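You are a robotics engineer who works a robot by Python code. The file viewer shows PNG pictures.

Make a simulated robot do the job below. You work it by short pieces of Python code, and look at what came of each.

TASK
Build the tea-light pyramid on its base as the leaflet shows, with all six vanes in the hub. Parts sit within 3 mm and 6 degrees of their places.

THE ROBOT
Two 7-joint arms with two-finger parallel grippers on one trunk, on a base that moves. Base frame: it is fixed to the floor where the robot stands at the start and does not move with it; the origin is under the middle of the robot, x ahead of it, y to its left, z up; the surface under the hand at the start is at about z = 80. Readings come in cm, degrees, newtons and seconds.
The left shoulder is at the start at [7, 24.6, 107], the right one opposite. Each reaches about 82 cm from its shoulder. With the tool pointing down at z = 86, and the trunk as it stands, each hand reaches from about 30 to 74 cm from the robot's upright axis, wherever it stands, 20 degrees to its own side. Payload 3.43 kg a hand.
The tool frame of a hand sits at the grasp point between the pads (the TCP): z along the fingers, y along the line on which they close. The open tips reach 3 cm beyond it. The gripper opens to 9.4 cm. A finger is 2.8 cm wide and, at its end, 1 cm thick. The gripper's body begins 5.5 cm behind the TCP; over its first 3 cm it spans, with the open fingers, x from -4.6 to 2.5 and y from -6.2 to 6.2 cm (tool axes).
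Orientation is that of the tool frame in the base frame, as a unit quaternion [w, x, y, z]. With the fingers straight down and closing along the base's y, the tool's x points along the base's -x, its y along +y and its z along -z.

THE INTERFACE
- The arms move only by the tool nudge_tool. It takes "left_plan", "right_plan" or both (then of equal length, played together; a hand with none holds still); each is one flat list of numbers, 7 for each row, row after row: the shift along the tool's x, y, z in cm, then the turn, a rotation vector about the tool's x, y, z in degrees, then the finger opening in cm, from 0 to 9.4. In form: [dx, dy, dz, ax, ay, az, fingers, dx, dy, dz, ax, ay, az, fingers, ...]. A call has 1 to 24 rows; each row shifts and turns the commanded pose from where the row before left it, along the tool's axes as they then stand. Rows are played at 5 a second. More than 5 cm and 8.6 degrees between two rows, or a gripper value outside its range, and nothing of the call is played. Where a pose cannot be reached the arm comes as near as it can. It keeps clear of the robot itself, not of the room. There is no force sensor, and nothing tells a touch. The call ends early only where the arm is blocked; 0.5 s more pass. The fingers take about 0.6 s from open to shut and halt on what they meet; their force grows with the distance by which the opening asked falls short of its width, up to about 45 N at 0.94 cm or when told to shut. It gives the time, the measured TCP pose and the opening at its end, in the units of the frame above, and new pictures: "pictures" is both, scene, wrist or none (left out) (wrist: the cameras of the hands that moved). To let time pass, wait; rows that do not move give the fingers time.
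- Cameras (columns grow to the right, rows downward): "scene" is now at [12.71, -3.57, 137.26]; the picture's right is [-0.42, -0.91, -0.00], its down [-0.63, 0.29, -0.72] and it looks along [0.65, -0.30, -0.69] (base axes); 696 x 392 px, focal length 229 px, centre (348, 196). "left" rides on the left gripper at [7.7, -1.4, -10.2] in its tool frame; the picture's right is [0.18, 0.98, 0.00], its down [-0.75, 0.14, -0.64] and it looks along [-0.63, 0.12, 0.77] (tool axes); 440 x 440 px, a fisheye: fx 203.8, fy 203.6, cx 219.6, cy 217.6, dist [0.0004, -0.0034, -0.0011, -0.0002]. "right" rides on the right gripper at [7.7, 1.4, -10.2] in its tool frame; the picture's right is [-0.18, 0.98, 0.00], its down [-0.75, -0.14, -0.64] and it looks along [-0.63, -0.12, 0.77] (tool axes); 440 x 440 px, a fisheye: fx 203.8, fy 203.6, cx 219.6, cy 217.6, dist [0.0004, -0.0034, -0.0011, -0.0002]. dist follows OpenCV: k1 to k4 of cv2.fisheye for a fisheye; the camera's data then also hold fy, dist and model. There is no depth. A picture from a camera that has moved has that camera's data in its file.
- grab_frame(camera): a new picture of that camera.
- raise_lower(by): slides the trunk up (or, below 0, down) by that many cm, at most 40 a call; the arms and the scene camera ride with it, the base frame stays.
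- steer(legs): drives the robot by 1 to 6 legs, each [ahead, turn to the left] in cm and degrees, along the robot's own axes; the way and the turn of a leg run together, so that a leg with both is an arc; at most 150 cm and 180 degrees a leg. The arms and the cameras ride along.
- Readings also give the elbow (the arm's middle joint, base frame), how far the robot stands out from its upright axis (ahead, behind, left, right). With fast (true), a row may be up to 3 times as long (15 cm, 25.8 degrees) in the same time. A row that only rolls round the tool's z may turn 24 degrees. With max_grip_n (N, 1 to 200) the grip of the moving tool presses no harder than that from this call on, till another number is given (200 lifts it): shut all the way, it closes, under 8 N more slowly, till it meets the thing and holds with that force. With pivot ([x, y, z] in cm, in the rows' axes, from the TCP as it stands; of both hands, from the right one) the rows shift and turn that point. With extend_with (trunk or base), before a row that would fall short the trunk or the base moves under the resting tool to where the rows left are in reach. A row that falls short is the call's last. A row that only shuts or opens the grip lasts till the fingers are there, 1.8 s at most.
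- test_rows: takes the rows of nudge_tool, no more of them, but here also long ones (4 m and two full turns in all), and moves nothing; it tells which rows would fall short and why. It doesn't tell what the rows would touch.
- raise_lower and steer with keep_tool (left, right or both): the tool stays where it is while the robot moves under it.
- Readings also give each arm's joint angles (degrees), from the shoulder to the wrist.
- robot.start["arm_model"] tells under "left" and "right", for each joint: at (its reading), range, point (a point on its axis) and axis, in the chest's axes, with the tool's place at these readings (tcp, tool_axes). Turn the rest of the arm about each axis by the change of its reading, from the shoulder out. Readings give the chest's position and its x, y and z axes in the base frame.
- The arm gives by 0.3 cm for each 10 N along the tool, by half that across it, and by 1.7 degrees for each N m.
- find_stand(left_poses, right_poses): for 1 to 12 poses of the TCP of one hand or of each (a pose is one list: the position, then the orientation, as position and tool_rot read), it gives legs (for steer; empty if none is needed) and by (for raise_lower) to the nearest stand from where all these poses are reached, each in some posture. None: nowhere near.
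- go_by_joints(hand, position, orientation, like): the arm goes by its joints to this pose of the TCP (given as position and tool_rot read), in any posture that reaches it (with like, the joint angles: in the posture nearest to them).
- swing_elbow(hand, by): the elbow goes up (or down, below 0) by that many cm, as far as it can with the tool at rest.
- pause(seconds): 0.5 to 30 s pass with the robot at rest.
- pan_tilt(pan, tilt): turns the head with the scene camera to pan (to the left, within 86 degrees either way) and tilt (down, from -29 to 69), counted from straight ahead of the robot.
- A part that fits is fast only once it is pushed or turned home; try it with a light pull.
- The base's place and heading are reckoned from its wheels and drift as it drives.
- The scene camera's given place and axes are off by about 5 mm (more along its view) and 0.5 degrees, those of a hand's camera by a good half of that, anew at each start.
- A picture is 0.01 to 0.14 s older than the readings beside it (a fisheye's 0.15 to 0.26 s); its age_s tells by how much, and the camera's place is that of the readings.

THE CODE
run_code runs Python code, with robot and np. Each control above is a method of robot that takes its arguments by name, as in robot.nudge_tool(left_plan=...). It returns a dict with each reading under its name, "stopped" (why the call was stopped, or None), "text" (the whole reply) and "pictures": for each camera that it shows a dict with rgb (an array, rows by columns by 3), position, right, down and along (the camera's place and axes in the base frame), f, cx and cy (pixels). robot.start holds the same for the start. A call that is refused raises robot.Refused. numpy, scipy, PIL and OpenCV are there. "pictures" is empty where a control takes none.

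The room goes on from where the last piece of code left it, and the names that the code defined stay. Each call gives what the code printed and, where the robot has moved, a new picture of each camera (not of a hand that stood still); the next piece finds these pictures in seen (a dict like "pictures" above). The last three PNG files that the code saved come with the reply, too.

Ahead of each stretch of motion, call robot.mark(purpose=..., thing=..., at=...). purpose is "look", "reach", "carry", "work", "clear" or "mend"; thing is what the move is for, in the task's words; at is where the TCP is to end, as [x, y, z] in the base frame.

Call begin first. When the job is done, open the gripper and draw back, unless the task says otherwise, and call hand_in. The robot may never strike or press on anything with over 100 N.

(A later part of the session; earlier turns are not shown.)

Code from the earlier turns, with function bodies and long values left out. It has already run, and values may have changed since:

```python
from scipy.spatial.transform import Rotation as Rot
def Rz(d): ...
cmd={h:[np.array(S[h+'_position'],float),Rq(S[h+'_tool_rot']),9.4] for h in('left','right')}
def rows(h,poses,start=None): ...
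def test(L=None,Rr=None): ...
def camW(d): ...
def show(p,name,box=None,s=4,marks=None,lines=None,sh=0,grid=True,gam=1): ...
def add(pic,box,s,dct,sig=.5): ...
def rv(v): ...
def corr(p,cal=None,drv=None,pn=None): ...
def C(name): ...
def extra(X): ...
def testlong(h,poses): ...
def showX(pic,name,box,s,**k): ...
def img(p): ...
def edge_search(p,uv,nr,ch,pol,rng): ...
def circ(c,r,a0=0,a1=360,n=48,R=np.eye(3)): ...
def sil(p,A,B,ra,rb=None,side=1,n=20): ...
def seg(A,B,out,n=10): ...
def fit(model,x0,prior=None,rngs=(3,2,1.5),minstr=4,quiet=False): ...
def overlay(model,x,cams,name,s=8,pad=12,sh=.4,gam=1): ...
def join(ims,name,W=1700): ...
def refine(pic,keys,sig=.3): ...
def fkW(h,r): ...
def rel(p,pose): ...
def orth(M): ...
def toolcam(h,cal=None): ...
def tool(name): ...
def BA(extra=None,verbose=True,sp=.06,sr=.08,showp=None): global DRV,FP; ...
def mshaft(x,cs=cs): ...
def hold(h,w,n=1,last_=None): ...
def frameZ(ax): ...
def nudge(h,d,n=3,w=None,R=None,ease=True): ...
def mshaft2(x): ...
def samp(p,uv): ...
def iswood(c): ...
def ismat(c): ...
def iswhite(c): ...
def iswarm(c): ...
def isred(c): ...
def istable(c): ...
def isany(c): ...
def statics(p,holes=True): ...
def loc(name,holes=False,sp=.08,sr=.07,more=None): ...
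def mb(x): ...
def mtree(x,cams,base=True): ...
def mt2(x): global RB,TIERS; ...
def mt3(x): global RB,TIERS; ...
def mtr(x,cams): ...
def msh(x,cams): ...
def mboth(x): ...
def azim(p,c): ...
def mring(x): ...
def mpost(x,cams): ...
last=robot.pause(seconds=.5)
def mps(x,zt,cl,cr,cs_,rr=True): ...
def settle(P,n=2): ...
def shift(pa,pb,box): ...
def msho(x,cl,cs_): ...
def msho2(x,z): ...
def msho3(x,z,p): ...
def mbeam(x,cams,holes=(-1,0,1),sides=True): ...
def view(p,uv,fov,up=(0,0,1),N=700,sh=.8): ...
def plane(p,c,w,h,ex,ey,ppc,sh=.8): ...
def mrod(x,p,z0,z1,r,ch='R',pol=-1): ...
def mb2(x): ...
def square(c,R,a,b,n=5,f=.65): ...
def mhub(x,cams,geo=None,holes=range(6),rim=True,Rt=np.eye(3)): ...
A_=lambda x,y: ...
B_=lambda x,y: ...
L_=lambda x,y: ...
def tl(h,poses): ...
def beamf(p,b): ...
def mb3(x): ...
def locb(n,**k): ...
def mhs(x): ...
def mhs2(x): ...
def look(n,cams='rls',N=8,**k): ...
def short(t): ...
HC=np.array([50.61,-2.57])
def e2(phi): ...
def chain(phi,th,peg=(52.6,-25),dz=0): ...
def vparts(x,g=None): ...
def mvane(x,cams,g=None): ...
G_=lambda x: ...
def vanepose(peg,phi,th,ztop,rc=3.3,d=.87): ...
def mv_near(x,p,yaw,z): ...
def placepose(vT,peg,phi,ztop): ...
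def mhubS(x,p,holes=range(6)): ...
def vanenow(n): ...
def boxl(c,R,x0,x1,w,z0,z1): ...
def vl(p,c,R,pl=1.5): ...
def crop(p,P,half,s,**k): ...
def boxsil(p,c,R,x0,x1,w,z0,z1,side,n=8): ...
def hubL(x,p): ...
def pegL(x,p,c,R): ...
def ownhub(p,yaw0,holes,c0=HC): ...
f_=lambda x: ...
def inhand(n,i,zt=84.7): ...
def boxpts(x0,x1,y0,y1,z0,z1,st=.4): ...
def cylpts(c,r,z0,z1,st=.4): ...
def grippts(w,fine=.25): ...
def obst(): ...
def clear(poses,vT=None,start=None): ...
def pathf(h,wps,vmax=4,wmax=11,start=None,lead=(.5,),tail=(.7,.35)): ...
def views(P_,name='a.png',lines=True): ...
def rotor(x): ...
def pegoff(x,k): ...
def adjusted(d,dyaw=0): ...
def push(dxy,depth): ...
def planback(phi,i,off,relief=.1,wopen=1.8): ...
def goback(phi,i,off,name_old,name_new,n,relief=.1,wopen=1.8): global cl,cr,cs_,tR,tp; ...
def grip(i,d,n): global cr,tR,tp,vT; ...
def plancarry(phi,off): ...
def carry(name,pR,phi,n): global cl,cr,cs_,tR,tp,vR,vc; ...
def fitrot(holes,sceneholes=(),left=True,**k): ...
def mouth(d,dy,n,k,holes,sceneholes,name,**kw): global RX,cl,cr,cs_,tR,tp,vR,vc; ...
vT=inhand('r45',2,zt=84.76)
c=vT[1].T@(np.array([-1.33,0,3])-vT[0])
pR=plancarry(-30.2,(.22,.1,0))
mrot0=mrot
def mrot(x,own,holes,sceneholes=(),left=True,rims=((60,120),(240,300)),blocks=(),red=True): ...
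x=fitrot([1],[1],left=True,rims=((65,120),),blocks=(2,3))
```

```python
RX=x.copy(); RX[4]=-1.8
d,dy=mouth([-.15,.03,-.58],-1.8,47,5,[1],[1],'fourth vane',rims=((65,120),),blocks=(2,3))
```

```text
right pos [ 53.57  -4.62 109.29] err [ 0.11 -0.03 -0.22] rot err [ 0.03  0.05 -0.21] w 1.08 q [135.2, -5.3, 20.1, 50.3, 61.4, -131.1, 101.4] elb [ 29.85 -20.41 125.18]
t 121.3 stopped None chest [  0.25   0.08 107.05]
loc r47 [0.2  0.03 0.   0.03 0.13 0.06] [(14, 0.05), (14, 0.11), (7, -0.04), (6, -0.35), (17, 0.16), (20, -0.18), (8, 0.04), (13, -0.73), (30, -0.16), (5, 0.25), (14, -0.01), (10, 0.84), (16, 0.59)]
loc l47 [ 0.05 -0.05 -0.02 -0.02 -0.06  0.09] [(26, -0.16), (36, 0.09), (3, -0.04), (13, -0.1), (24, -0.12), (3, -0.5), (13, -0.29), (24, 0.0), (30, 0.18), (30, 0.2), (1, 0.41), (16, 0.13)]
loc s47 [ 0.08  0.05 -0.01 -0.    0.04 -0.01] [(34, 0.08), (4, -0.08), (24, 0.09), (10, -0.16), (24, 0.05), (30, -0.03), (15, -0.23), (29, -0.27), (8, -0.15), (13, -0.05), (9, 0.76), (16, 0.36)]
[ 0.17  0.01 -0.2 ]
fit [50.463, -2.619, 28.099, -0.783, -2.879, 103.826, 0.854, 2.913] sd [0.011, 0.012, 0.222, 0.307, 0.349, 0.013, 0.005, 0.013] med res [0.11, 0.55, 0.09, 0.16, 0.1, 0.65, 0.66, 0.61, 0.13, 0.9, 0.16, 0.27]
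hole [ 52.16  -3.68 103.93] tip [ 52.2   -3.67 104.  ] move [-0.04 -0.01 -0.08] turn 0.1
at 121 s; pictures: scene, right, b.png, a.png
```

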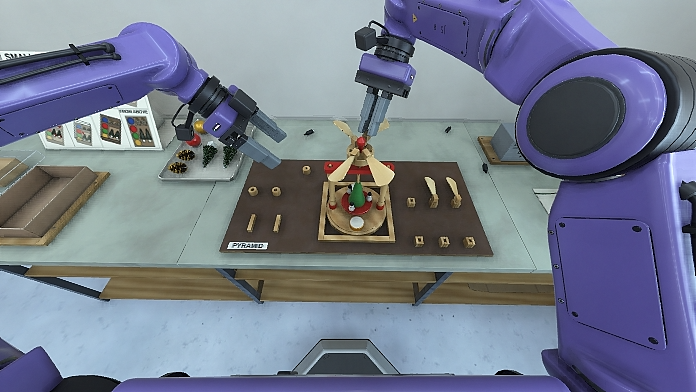

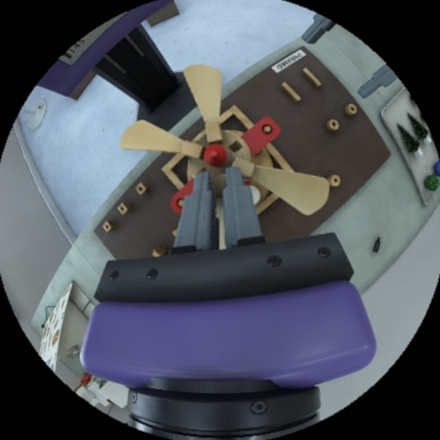

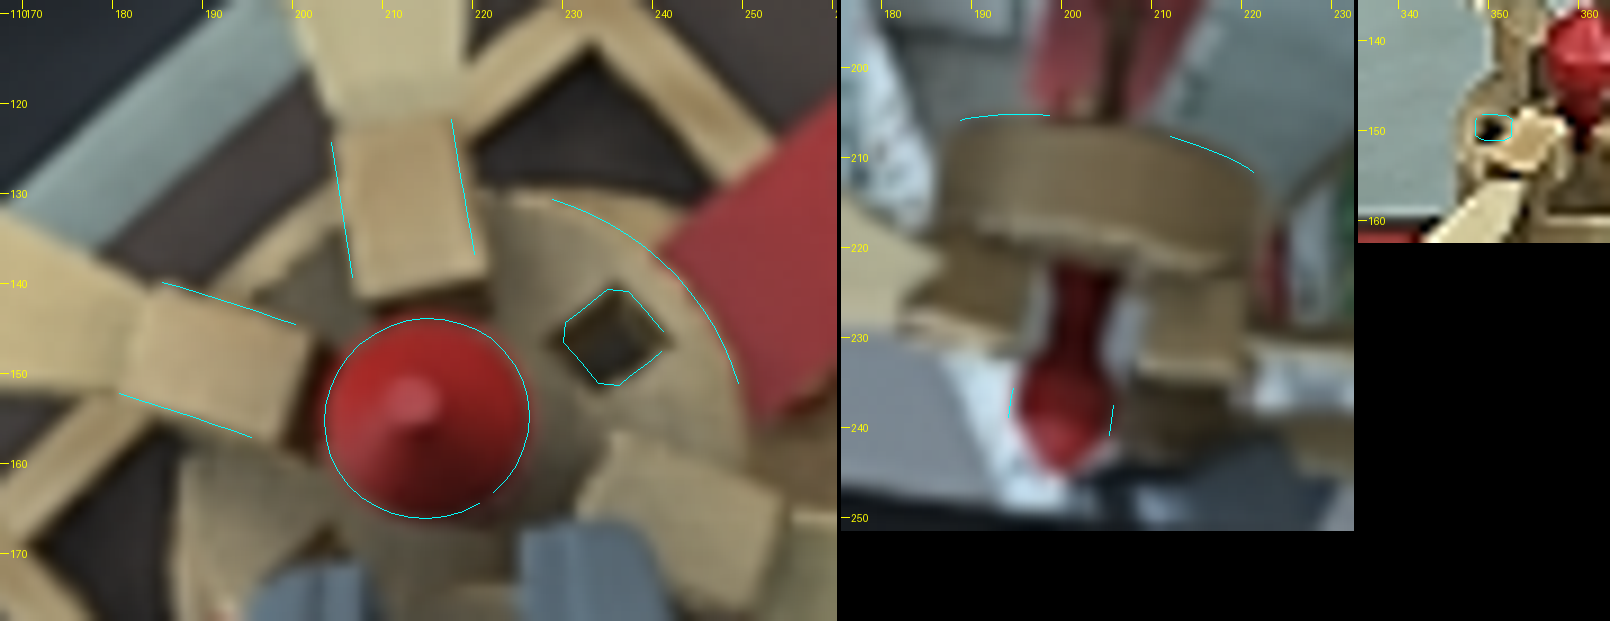

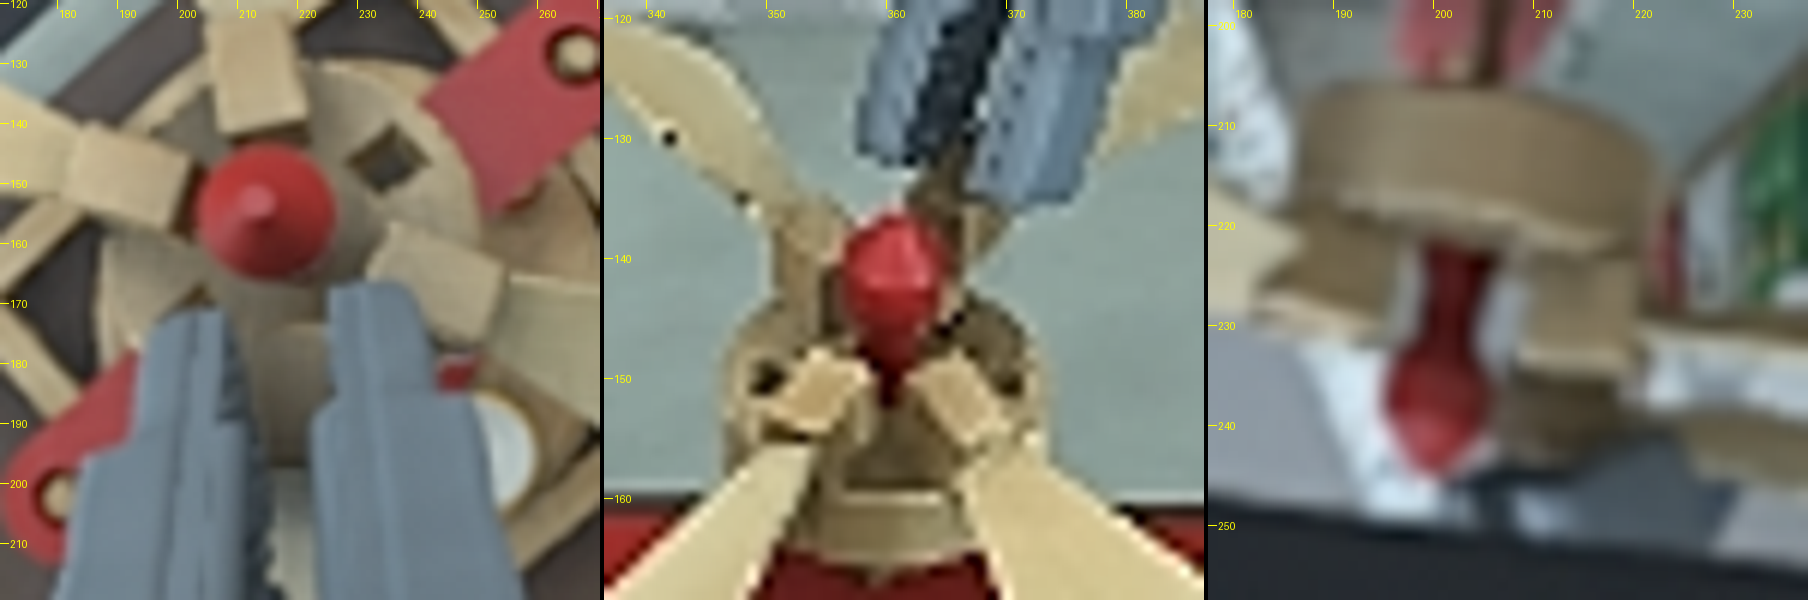

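```python
r=push(np.array([-.03,-.01]),1.6)
cr,cl,cs_=look(48); tp,tR=tool('r48'); print(tp-cmd['right'][0]); vc,vR=vanenow('r48'); print(vc,np.degrees(Rot.from_matrix(vR@Rz(-32).T).as_rotvec()))
views(np.array([*HC+e2(-30),104.5]))
```

```text
right pos [ 53.58  -4.56 107.97] err [0.15 0.03 0.06] rot err [ 0.17  0.04 -0.13] w 1.08 q [135.0, -5.6, 19.1, 52.3, 59.8, -127.8, 98.1] elb [ 29.68 -20.61 125.21]
t 122.8 stopped None chest [  0.24   0.04 107.01]
loc r48 [ 0.2   0.06  0.03 -0.01  0.08 -0.  ] [(16, 0.05), (15, 0.08), (7, -0.04), (6, -0.35), (17, 0.18), (19, -0.16), (8, 0.05), (12, -0.81), (30, -0.23), (5, 0.45), (13, 0.09), (12, 0.93), (16, 0.88)]
loc l48 [ 0.09 -0.04 -0.03 -0.03 -0.02  0.07] [(24, -0.19), (36, 0.15), (2, -0.01), (12, -0.1), (24, -0.11), (3, -0.47), (12, -0.3), (24, 0.03), (30, 0.2), (30, 0.18), (4, 0.76), (16, 0.18)]
loc s48 [ 0.09  0.05 -0.02 -0.    0.04 -0.01] [(35, 0.1), (3, 0.21), (24, 0.08), (14, -0.14), (24, 0.05), (30, -0.02), (15, -0.24), (29, -0.27), (6, -0.21), (14, -0.09), (8, 0.37), (16, 0.47)]
[ 0.24  0.04 -0.01]
[ 52.25  -3.65 105.32] [ 0.15  0.15 -0.02]
at 123 s; pictures: scene, right, a.png
```

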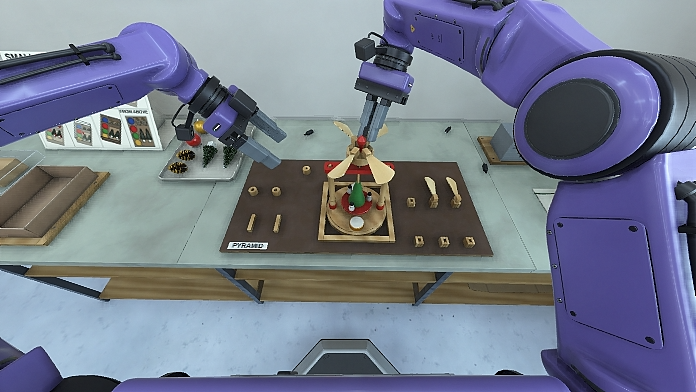

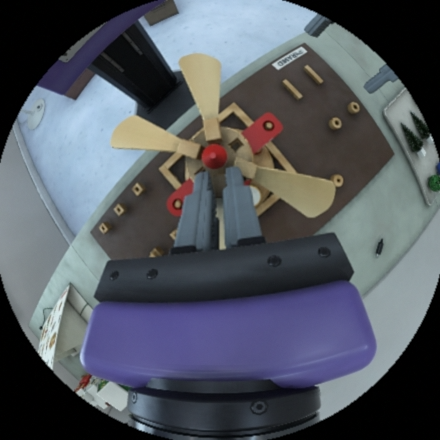

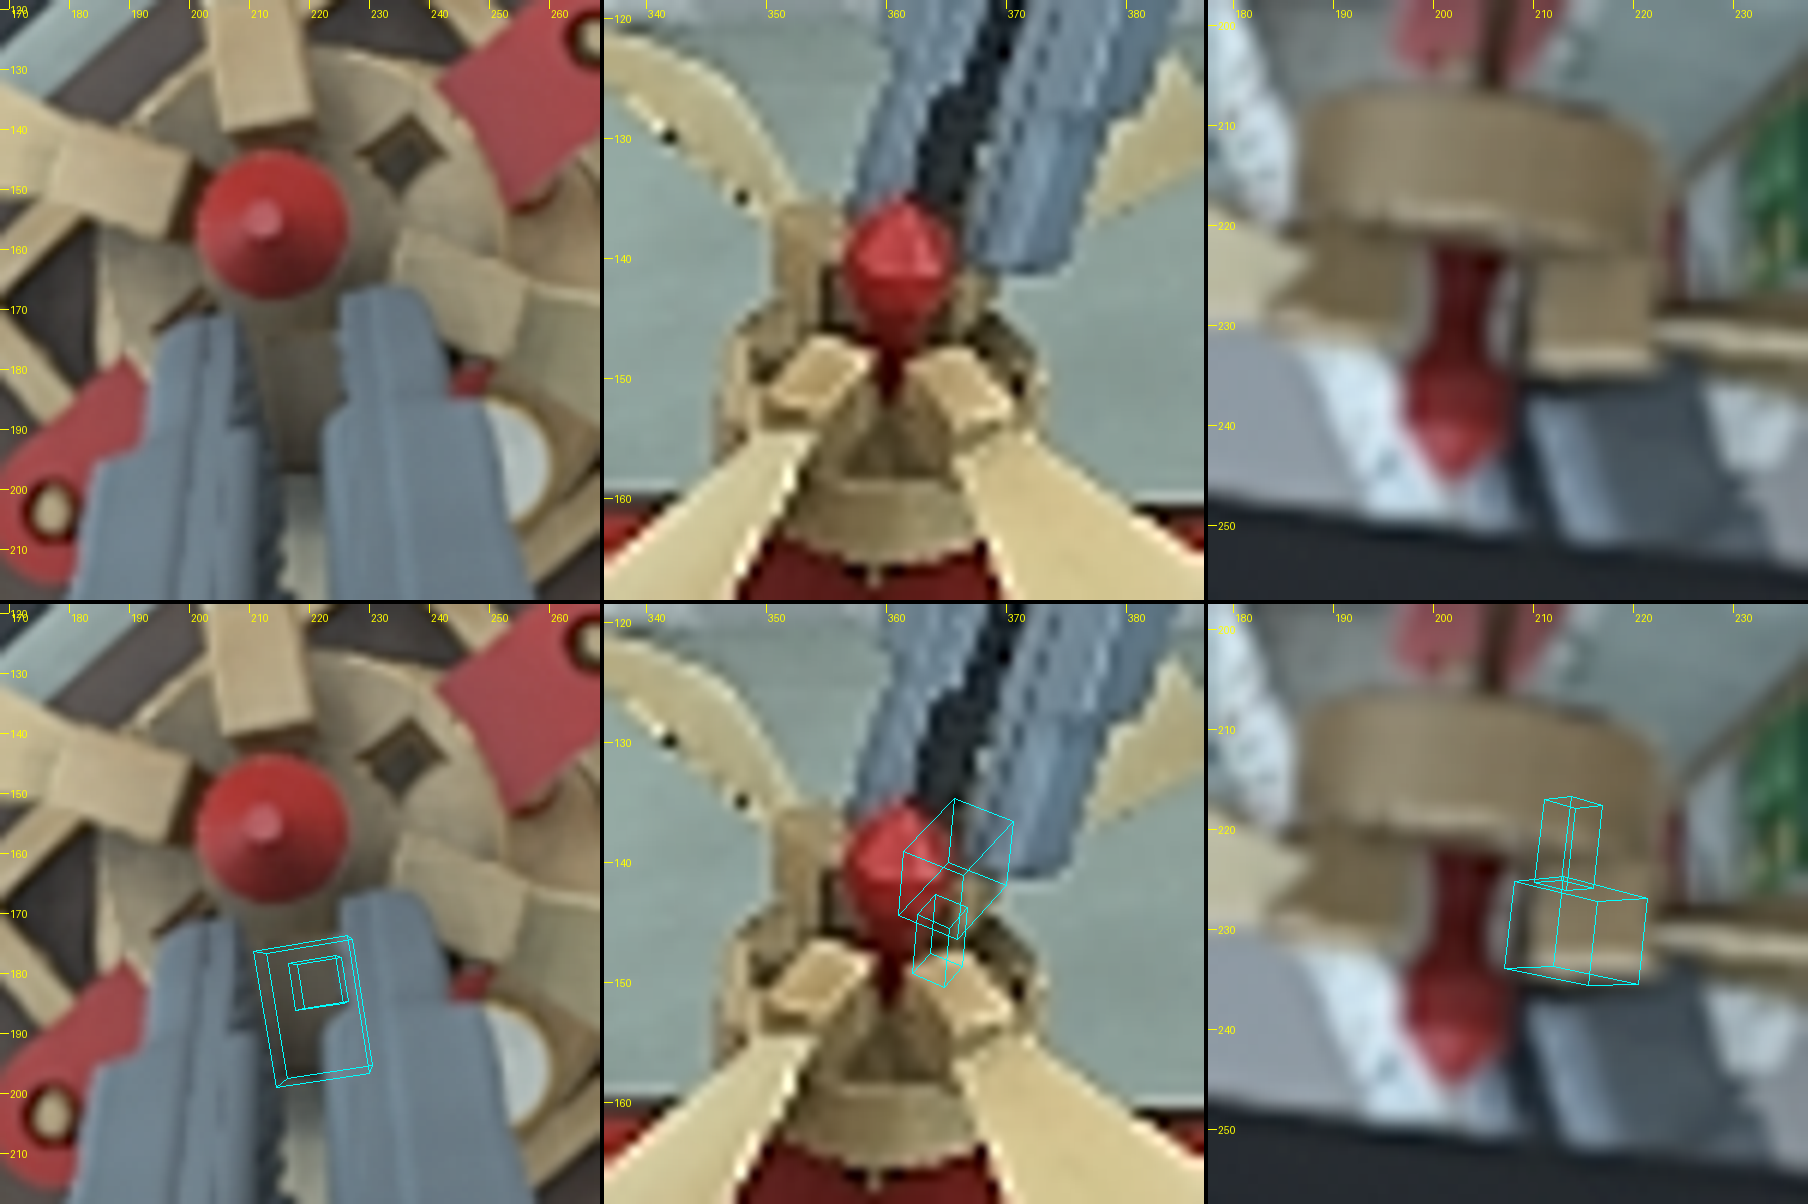

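```python
DONE=[28,208,148,-32]; LEFT=[5]
p1,R0,g,wr=planback(-32,4,(.27,.15,-.1),.2,1.7)
pR=pathf('right',wr,wmax=13,start=[p1,R0,1.7],lead=(.35,.65)); print(len(pR)); clear(pR,start=[p1,R0,1.7]); test(Rr=pR); print(g, np.array([p[0] for p in pR]).round(1).tolist())
```

```text
13
hand [0.4, 1.6, 3.2, 5.1, 6.0, 7.6, 9.3, 9.9, 9.9, 7.8, 4.7, 3.6, 2.7]
every row is in reach
[ 54.51 -25.13  87.19] [[53.8, -4.7, 109.7], [54.0, -5.2, 111.3], [54.0, -9.2, 112.0], [54.1, -13.0, 111.5], [54.2, -16.6, 110.0], [54.3, -19.6, 108.1], [54.4, -22.5, 105.4], [54.5, -24.7, 102.1], [54.5, -25.1, 98.7], [54.5, -25.1, 95.0], [54.5, -25.1, 91.1], [54.5, -25.1, 88.5], [54.5, -25.1, 87.2]]
at 123 s; pictures: scene
```

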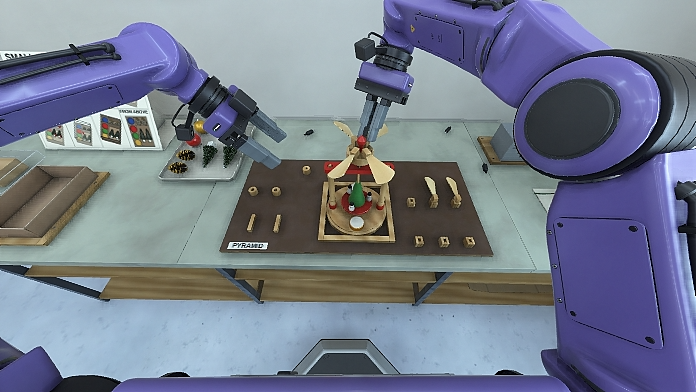

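```python
want=goback(-32,4,(.27,.15,-.1),'fourth vane','fifth vane',49,relief=.2,wopen=1.7)
```

```text
right pos [ 53.57  -4.56 107.99] err [ 0.13  0.04 -0.12] rot err [ 0.17  0.04 -0.13] w 1.7 q [134.9, -5.6, 19.3, 52.1, 59.9, -128.1, 98.4] elb [ 29.91 -20.38 125.19]
t 123.5 stopped None chest [  0.28   0.04 107.  ]
right pos [ 54.73 -25.22  87.19] err [ 0.23 -0.09 -0.  ] rot err [ 0.01 -0.15  0.16] w 2.39 q [118.4, 11.7, 15.7, 61.7, 17.4, -108.6, 43.5] elb [ 34.02 -29.39 117.98]
t 126.8 stopped None chest [  0.27   0.04 107.  ]
loc r49 [ 0.17  0.04 -0.08  0.05  0.04 -0.02] [(13, 0.19), (6, 0.33), (17, -0.11), (10, -0.3), (19, -0.07), (5, -0.57)]
loc l49 [ 0.05 -0.08 -0.05 -0.01 -0.13  0.07] [(27, -0.1), (35, 0.11), (2, 0.01), (13, -0.09), (24, -0.1), (3, -0.31), (11, -0.27), (24, -0.03), (30, 0.15), (30, 0.15), (5, 0.39), (16, 0.12)]
loc s49 [ 0.09  0.05 -0.03 -0.01  0.03 -0.  ] [(35, 0.1), (4, 0.11), (24, 0.09), (13, -0.15), (24, 0.05), (26, -0.05), (10, -0.29), (29, -0.27), (5, -0.11), (13, -0.01), (6, 0.55), (16, 0.29)]
[ 0.18  0.05 -0.19]
fit [52.998, -25.109] sd [0.011, 0.014] med res [0.25, 0.2, 0.2, 0.61]
want [ 0.01 -0.03  0.09]
at 127 s; pictures: scene, right, b.png, a.png
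```

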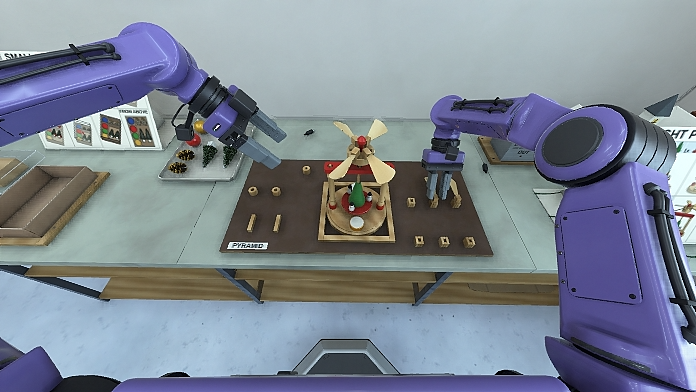

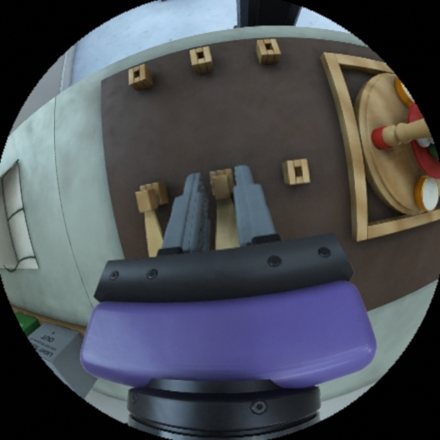

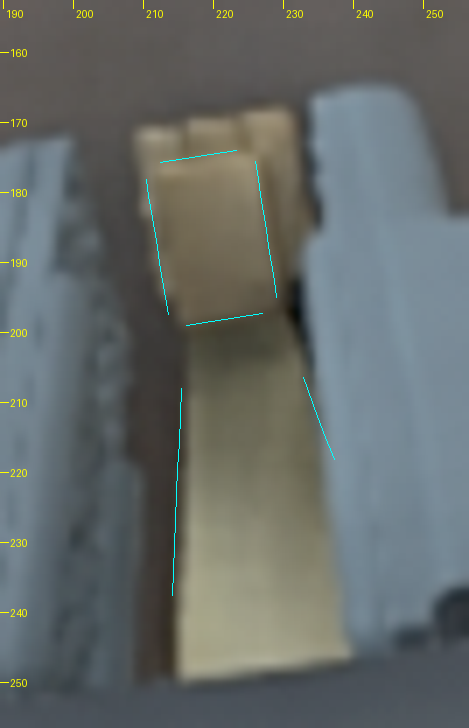

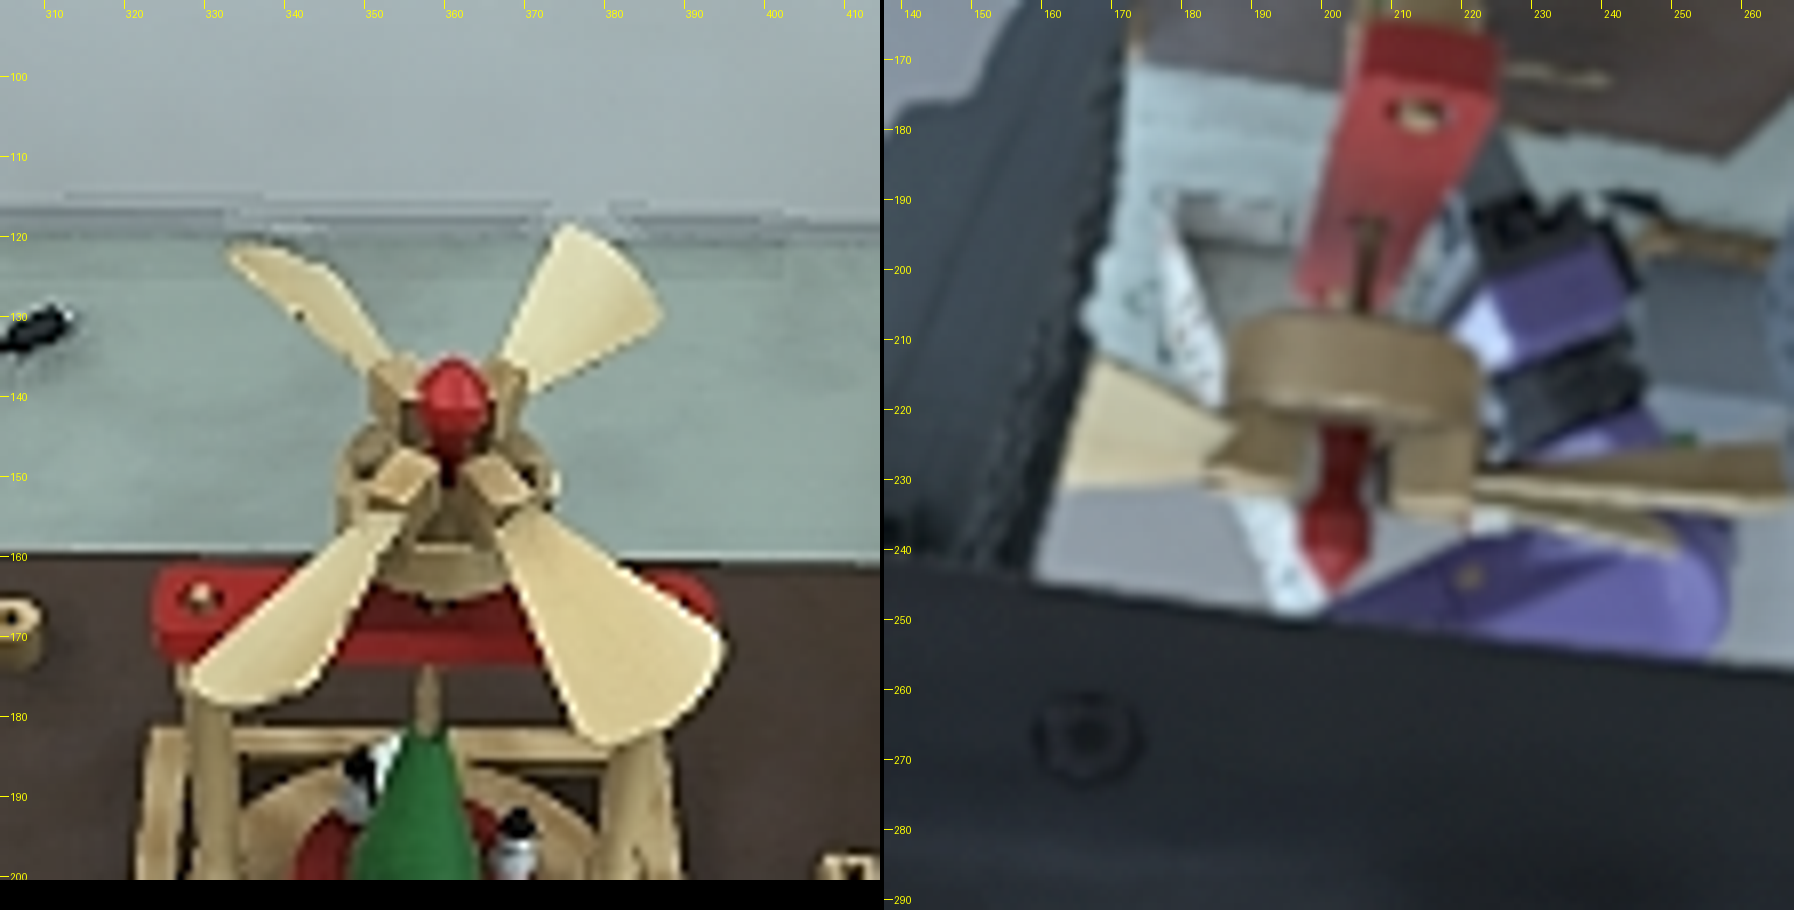

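```python
grip(4,[.01,-.03,.17],50)
pR=plancarry(88.5,(.2,.08,-.05))
print(np.array([p[0] for p in pR]).round(1).tolist())
```

```text
right pos [ 54.7  -25.16  87.34] err [ 0.18  0.   -0.02] rot err [ 0.01 -0.15  0.16] w 1.12 q [118.5, 11.7, 15.7, 61.6, 17.6, -109.0, 43.6] elb [ 33.89 -29.53 118.11]
t 128.0 stopped None chest [  0.27   0.04 107.  ]
loc r50 [ 0.02  0.12 -0.27  0.03  0.1   0.02] [(14, 0.15), (6, 0.3), (17, -0.18), (11, -0.38), (19, -0.03), (6, -0.63)]
[ 0.2   0.07 -0.06]
fit [-0.044] sd [0.014] med res [0.16]
pad corner in vane frame [ 1.31  0.   -0.66] tip edge crosses top at r=2.18
14
hand [3.8, 5.3, 7.4, 6.2, 6.3, 7.8, 7.3, 6.1, 5.0, 5.1, 3.6, 3.1, 2.5, 1.0]
vane [2.4, 3.5, 7.2, 10.6, 8.5, 7.1, 6.0, 4.8, 2.1, 1.6, 2.7, 1.3, 0.9, 0.6]
every row is in reach
[[54.5, -25.2, 89.3], [54.3, -25.1, 93.2], [53.3, -24.6, 97.1], [52.0, -23.9, 100.8], [50.7, -22.8, 103.9], [49.2, -20.6, 106.9], [47.7, -17.5, 109.7], [46.7, -14.1, 111.7], [46.6, -10.7, 113.0], [47.1, -6.9, 113.8], [48.0, -3.0, 114.2], [49.9, 0.9, 113.4], [50.5, 1.3, 111.8], [50.5, 1.1, 110.2]]
at 128 s; pictures: scene, right, b.png
```

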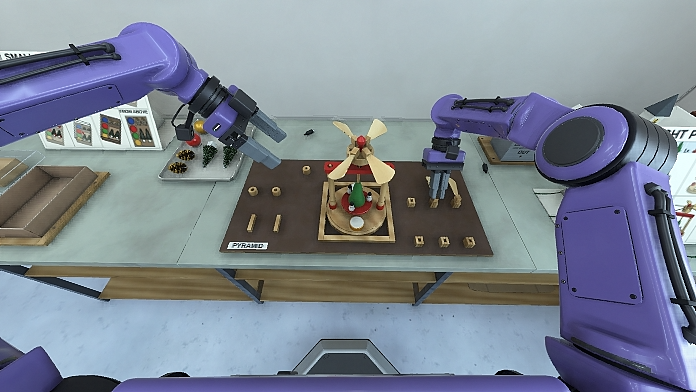

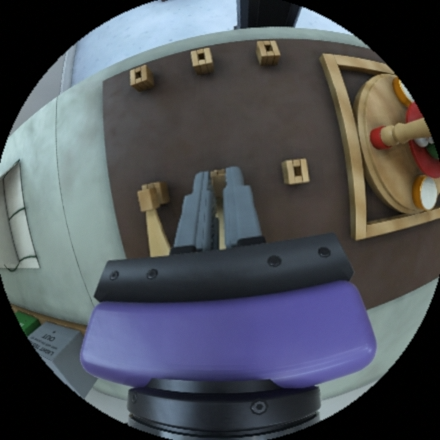

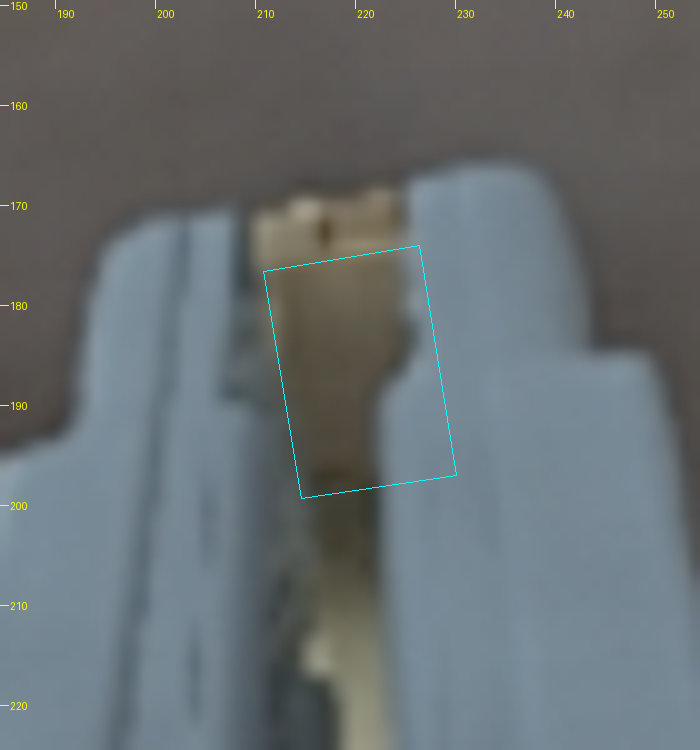

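```python
phi=88.5; p0,R0,_=cmd['right']; e=np.r_[e2(phi),0]
pt,Rt=placepose(vT,HC+np.array([-.03,0])+2.08*e2(phi),phi,107.5); pt=pt-np.array((.2,.08,-.08)); f=lambda t:Rz(phi*t)@R0
wr=[(p0+[0,0,3.5],R0,0),(np.array([52,-24.5,103]),f(.28),0),((48.5,-15,113.6),f(.68),0),((48.6,-3.5,115.4),f(.97),0),(pt+e*.3+[-.1,0,3.2],Rt,0),(pt,Rt,0)]
pR=pathf('right',wr,wmax=12.5); print(len(pR)); clear(pR,vT); test(Rr=pR); print(np.array([p[0] for p in pR]).round(1).tolist())
print(cmd['left'][0], cl['position'], last['left_elbow'] if 'left_elbow' in last else list(last.keys()))
```

```text
15
hand [3.8, 5.2, 8.1, 7.3, 7.2, 8.1, 9.6, 9.3, 8.0, 7.2, 5.9, 4.5, 4.0, 2.5, 1.0]
vane [2.4, 3.3, 6.8, 10.1, 10.7, 8.8, 7.5, 6.7, 5.6, 3.3, 3.3, 2.9, 1.7, 1.0, 0.6]
right hand would fall short: row 13 (row 13: the arm would meet the robot's body; short by 1.1 cm and 0.0 degrees; another posture of the arm reaches the last pose; with extend_with the robot looks for a place from which the rows are in reach)
[[54.5, -25.2, 89.3], [54.4, -25.1, 93.0], [53.7, -25.0, 96.9], [52.7, -24.7, 100.6], [51.8, -24.3, 103.9], [50.6, -22.7, 107.2], [49.5, -20.1, 110.3], [48.7, -16.9, 112.7], [48.5, -13.8, 113.9], [48.5, -10.1, 114.8], [48.6, -6.1, 115.3], [48.8, -2.4, 115.3], [50.3, 1.2, 113.8], [50.5, 1.3, 111.7], [50.5, 1.1, 110.2]]
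[ 50.  16. 106.] [ 48.02  27.82 109.23] [44.69, 34.73, 121.39]
at 128 s; pictures: scene
```

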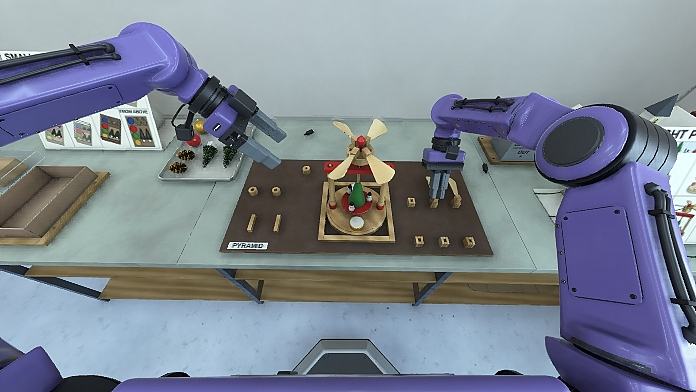

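```python
def variant(zm,za,ea,xa=48.3,ta=.97,ya=-3.5):
    wr=[(p0+[0,0,3.5],R0,0),(np.array([52,-24.5,103]),f(.28),0),((48.0,-15,zm-1.6),f(.68),0),((xa,ya,zm),f(ta),0),(pt+e*ea+[-.1,0,za],Rt,0),(pt,Rt,0)]
    return pathf('right',wr,wmax=12.5)
for a in [(115,2.8,.3),(115,2.6,.1),(115,2.4,.1,49.5),(115,2.8,.1,47.5)]:
    pR=variant(*a); print(a,len(pR)); clear(pR,vT); test(Rr=settle(pR))
pR=variant(115.4,3.2,.3); lp,lR,lw=cmd['left']
pL=[[lp+np.array([0,min(6,.6*(i+1)),0]),lR,lw] for i in range(len(pR))]; test(L=pL,Rr=pR)
```

```text
(115, 2.8, 0.3) 15
hand [3.8, 5.2, 8.1, 7.3, 7.2, 8.1, 9.6, 9.1, 7.7, 6.7, 5.8, 4.2, 3.6, 2.4, 1.0]
vane [2.4, 3.3, 6.7, 10.0, 10.7, 8.9, 7.7, 6.8, 5.5, 2.9, 2.9, 2.8, 1.4, 1.0, 0.6]
right hand would fall short: row 13 (row 13: the arm would meet the robot's body; short by 2.1 cm and 1.0 degrees; another posture of the arm reaches the last pose; with extend_with the robot looks for a place from which the rows are in reach)
(115, 2.6, 0.1) 15
hand [3.8, 5.1, 8.0, 7.3, 7.2, 8.0, 9.6, 9.1, 7.8, 6.8, 6.0, 4.2, 3.5, 2.3, 1.0]
vane [2.4, 3.3, 6.7, 10.0, 10.8, 8.9, 7.7, 6.8, 5.6, 3.0, 2.8, 3.0, 1.1, 0.8, 0.6]
every row is in reach
(115, 2.4, 0.1, 49.5) 14
hand [3.9, 5.3, 8.0, 7.2, 7.3, 8.7, 9.4, 8.5, 7.1, 6.7, 4.4, 3.6, 2.4, 1.0]
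vane [2.4, 3.5, 7.2, 10.7, 10.3, 8.3, 7.1, 6.6, 4.0, 2.9, 3.2, 1.0, 0.6, 0.6]
every row is in reach
(115, 2.8, 0.1, 47.5) 15
hand [3.8, 5.2, 8.1, 7.3, 7.2, 8.1, 9.5, 9.1, 7.6, 6.6, 5.8, 4.3, 3.6, 2.4, 1.0]
vane [2.4, 3.3, 6.7, 10.1, 10.7, 8.8, 7.6, 6.8, 5.5, 2.8, 2.9, 3.3, 1.3, 0.8, 0.6]
every row is in reach
right hand would fall short: row 13 (row 13: the arm would meet the robot's body; short by 1.1 cm and 0.0 degrees; another posture of the arm reaches the last pose; with extend_with the robot looks for a place from which the rows are in reach)
at 128 s; pictures: scene
```

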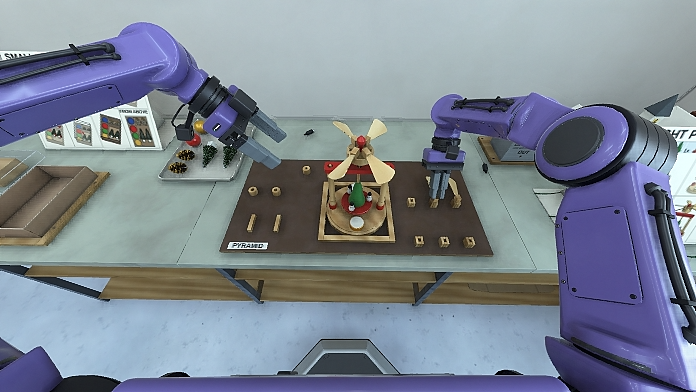

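```python
def tq(pR):
    r=robot.test_rows(right_plan=rows('right',pR[:24])); return r['text'][:150]
base=variant(115,2.6,.1)
for dz in (0,2,4,6):
    b=[[p-np.array([0,0,min(dz,dz*(i+1)/5)]),R,w] for i,(p,R,w) in enumerate(base)]
    q=b+[[b[-1][0]+np.array([0,.5*(j+1),0]),b[-1][1],0] for j in range(8)]
    print(dz,len(b),tq(q))
q=base+[[base[-1][0]+np.array([0,0,-z]),base[-1][1],0] for z in(.7,1.4,2.4)]; q+=[[q[-1][0]+np.array([0,.5*(j+1),0]),q[-1][1],0] for j in range(6)]; print(tq(q))
```

```text
0 15 right hand would fall short: row 20, 21, 22, 23 (row 20: the arm would meet the robot's body; short by 0.4 cm and 0.0 degrees; no clear posture reache
2 15 right hand would fall short: row 22, 23 (row 22: the arm would meet the robot's body; short by 0.5 cm and 0.0 degrees; the last pose is in reach with 
4 15 every row is in reach
6 15 every row is in reach
every row is in reach
at 128 s; pictures: scene
```

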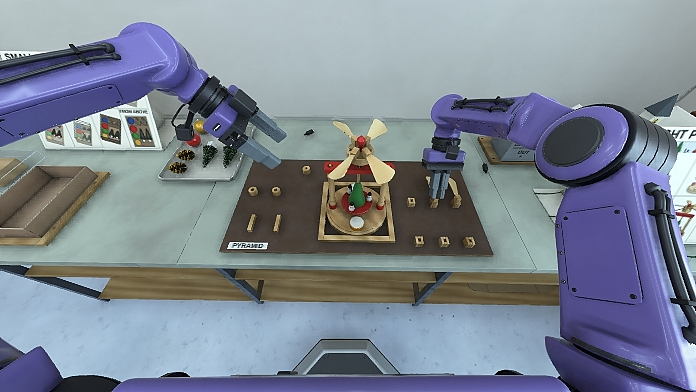

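```python
pR=variant(115,2.6,.1,48.0); r=test(Rr=settle(pR)); clear(pR,vT)
assert 'every row' in r['text']
carry('fifth vane',pR,88.5,51)
```

```text
every row is in reach
hand [3.8, 5.2, 8.1, 7.3, 7.2, 8.0, 9.6, 9.1, 7.8, 6.7, 5.9, 4.3, 3.5, 2.3, 1.0]
vane [2.4, 3.3, 6.7, 10.0, 10.7, 8.9, 7.7, 6.8, 5.6, 3.0, 2.8, 3.2, 1.2, 0.8, 0.6]
right pos [ 50.64   1.01 110.06] err [ 0.16 -0.08 -0.13] rot err [ 0.15 -0.04 -0.08] w 1.11 q [131.5, -13.8, 57.8, 50.3, 10.3, -150.7, 22.2] elb [ 29.3  -14.72 123.83]
t 132.2 stopped None chest [  0.27   0.03 107.01]
loc r51 [ 0.14  0.23  0.07 -0.03  0.09  0.01] [(11, -0.18), (12, -0.02), (15, 0.06), (8, -0.31), (7, 0.08), (14, -0.53), (30, 0.29), (15, -0.3), (6, 0.03), (6, -0.12), (16, 0.71)]
loc l51 [ 0.11 -0.04 -0.05  0.   -0.06  0.05] [(26, -0.22), (36, 0.1), (2, 0.07), (13, -0.09), (24, -0.11), (3, -0.3), (12, -0.2), (24, 0.02), (30, 0.17), (30, 0.14), (4, 0.55), (16, 0.02)]
loc s51 [ 0.09  0.08 -0.02 -0.01  0.04 -0.01] [(35, 0.1), (4, 0.13), (24, 0.1), (12, -0.15), (24, 0.08), (30, -0.03), (16, -0.24), (29, -0.3), (6, -0.21), (14, -0.06), (7, 0.56), (16, 0.19)]
[ 0.25  0.11 -0.12]
[ 50.68  -0.46 107.46] [-0.01  0.04  0.01]
at 132 s; pictures: scene, right, a.png
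```

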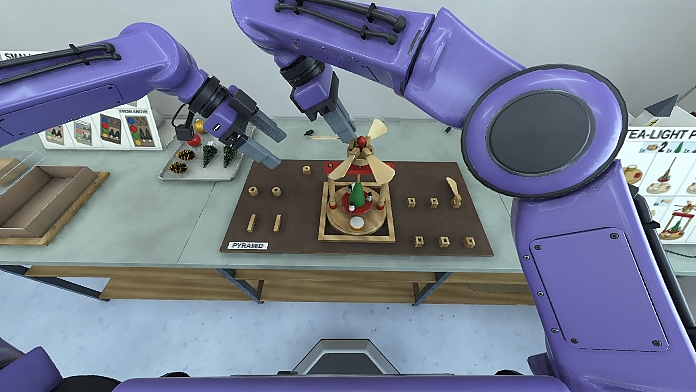

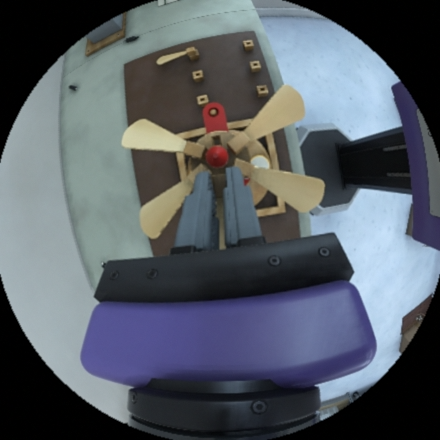

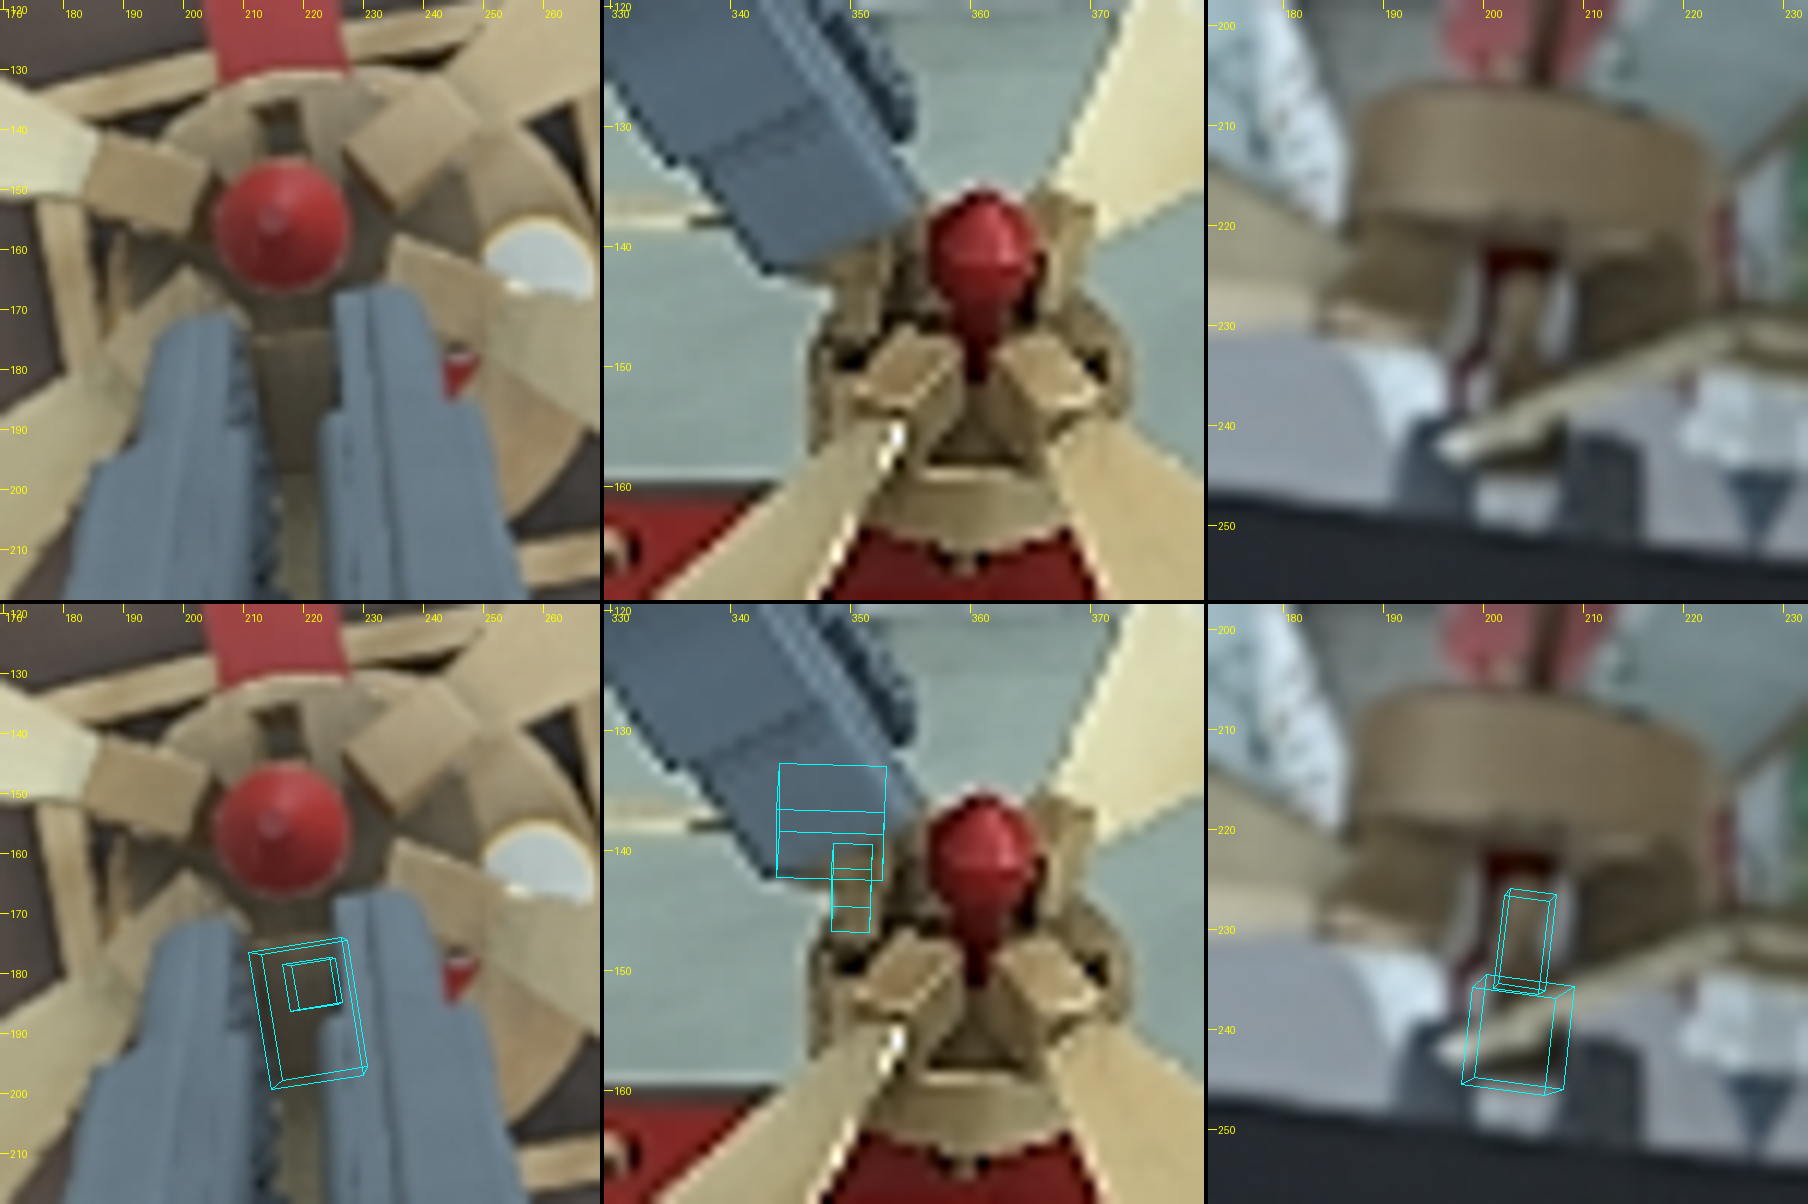

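```python
RX[3]=0;RX[4]=0; RX[0]=50.62; RX[2]=28.5
def mrot(x,own,holes,sceneholes=(),left=True,rims=((60,120),(240,300)),blocks=(),red=True,part=(),lk=True):
    out=mrot0(x,own,holes,sceneholes,left,rims); c,Rt_=rotor(x)
    if left and not lk: out=out[:-2]
    if red: out[len(holes)+len(sceneholes)]=(own,circ(c+Rt_@[0,0,2.5],x[6]+.04,n=36,R=Rt_),'red',-1)
    for k in blocks:
        R=Rt_@Rz(x[2]+60*k); o=c+R@[2,0,1.4]
        for s in(1,-1): out.append((own,seg(o+R@[-.3,s*.58,0],o+R@[1.1,s*.58,0],R@[0,s,0],8),'R',-1))
    for k in part:
        R=Rt_@Rz(x[2]+60*k); o=c+R@[2,0,0]
        for s in(1,-1): out.append((own,seg(o+R@[-.2,s*.42,0],o+R@[.3,s*.42,0],R@[0,s,0],5),'R',1))
        out.append((own,seg(o+R@[.42,-.3,0],o+R@[.42,.3,0],R@[1,0,0],5),'R',1))
    return out
kw=dict(rims=((245,300),),blocks=(5,3),part=(4,),lk=False)
x=fitrot([],[],left=True,**kw); d,dy=pegoff(x,1)
show(cl,'a.png',(180,200,230,252),18,sh=.5,gam=.7)
```

```text
fit [50.645, -2.598, 28.251, 0.607, -0.055, 103.812, 0.858, 2.905] sd [0.019, 0.01, 0.299, 0.296, 0.445, 0.016, 0.006, 0.014] med res [0.08, 0.12, 0.17, 0.21, 0.52, 0.64, 0.1, 0.5, 1.22, 0.27, 0.15]
hole [ 50.71  -0.6  103.83] tip [ 50.68  -0.47 104.74] move [ 0.03 -0.13 -0.91] turn -0.3
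at 132 s; pictures: b.png, a.png
```

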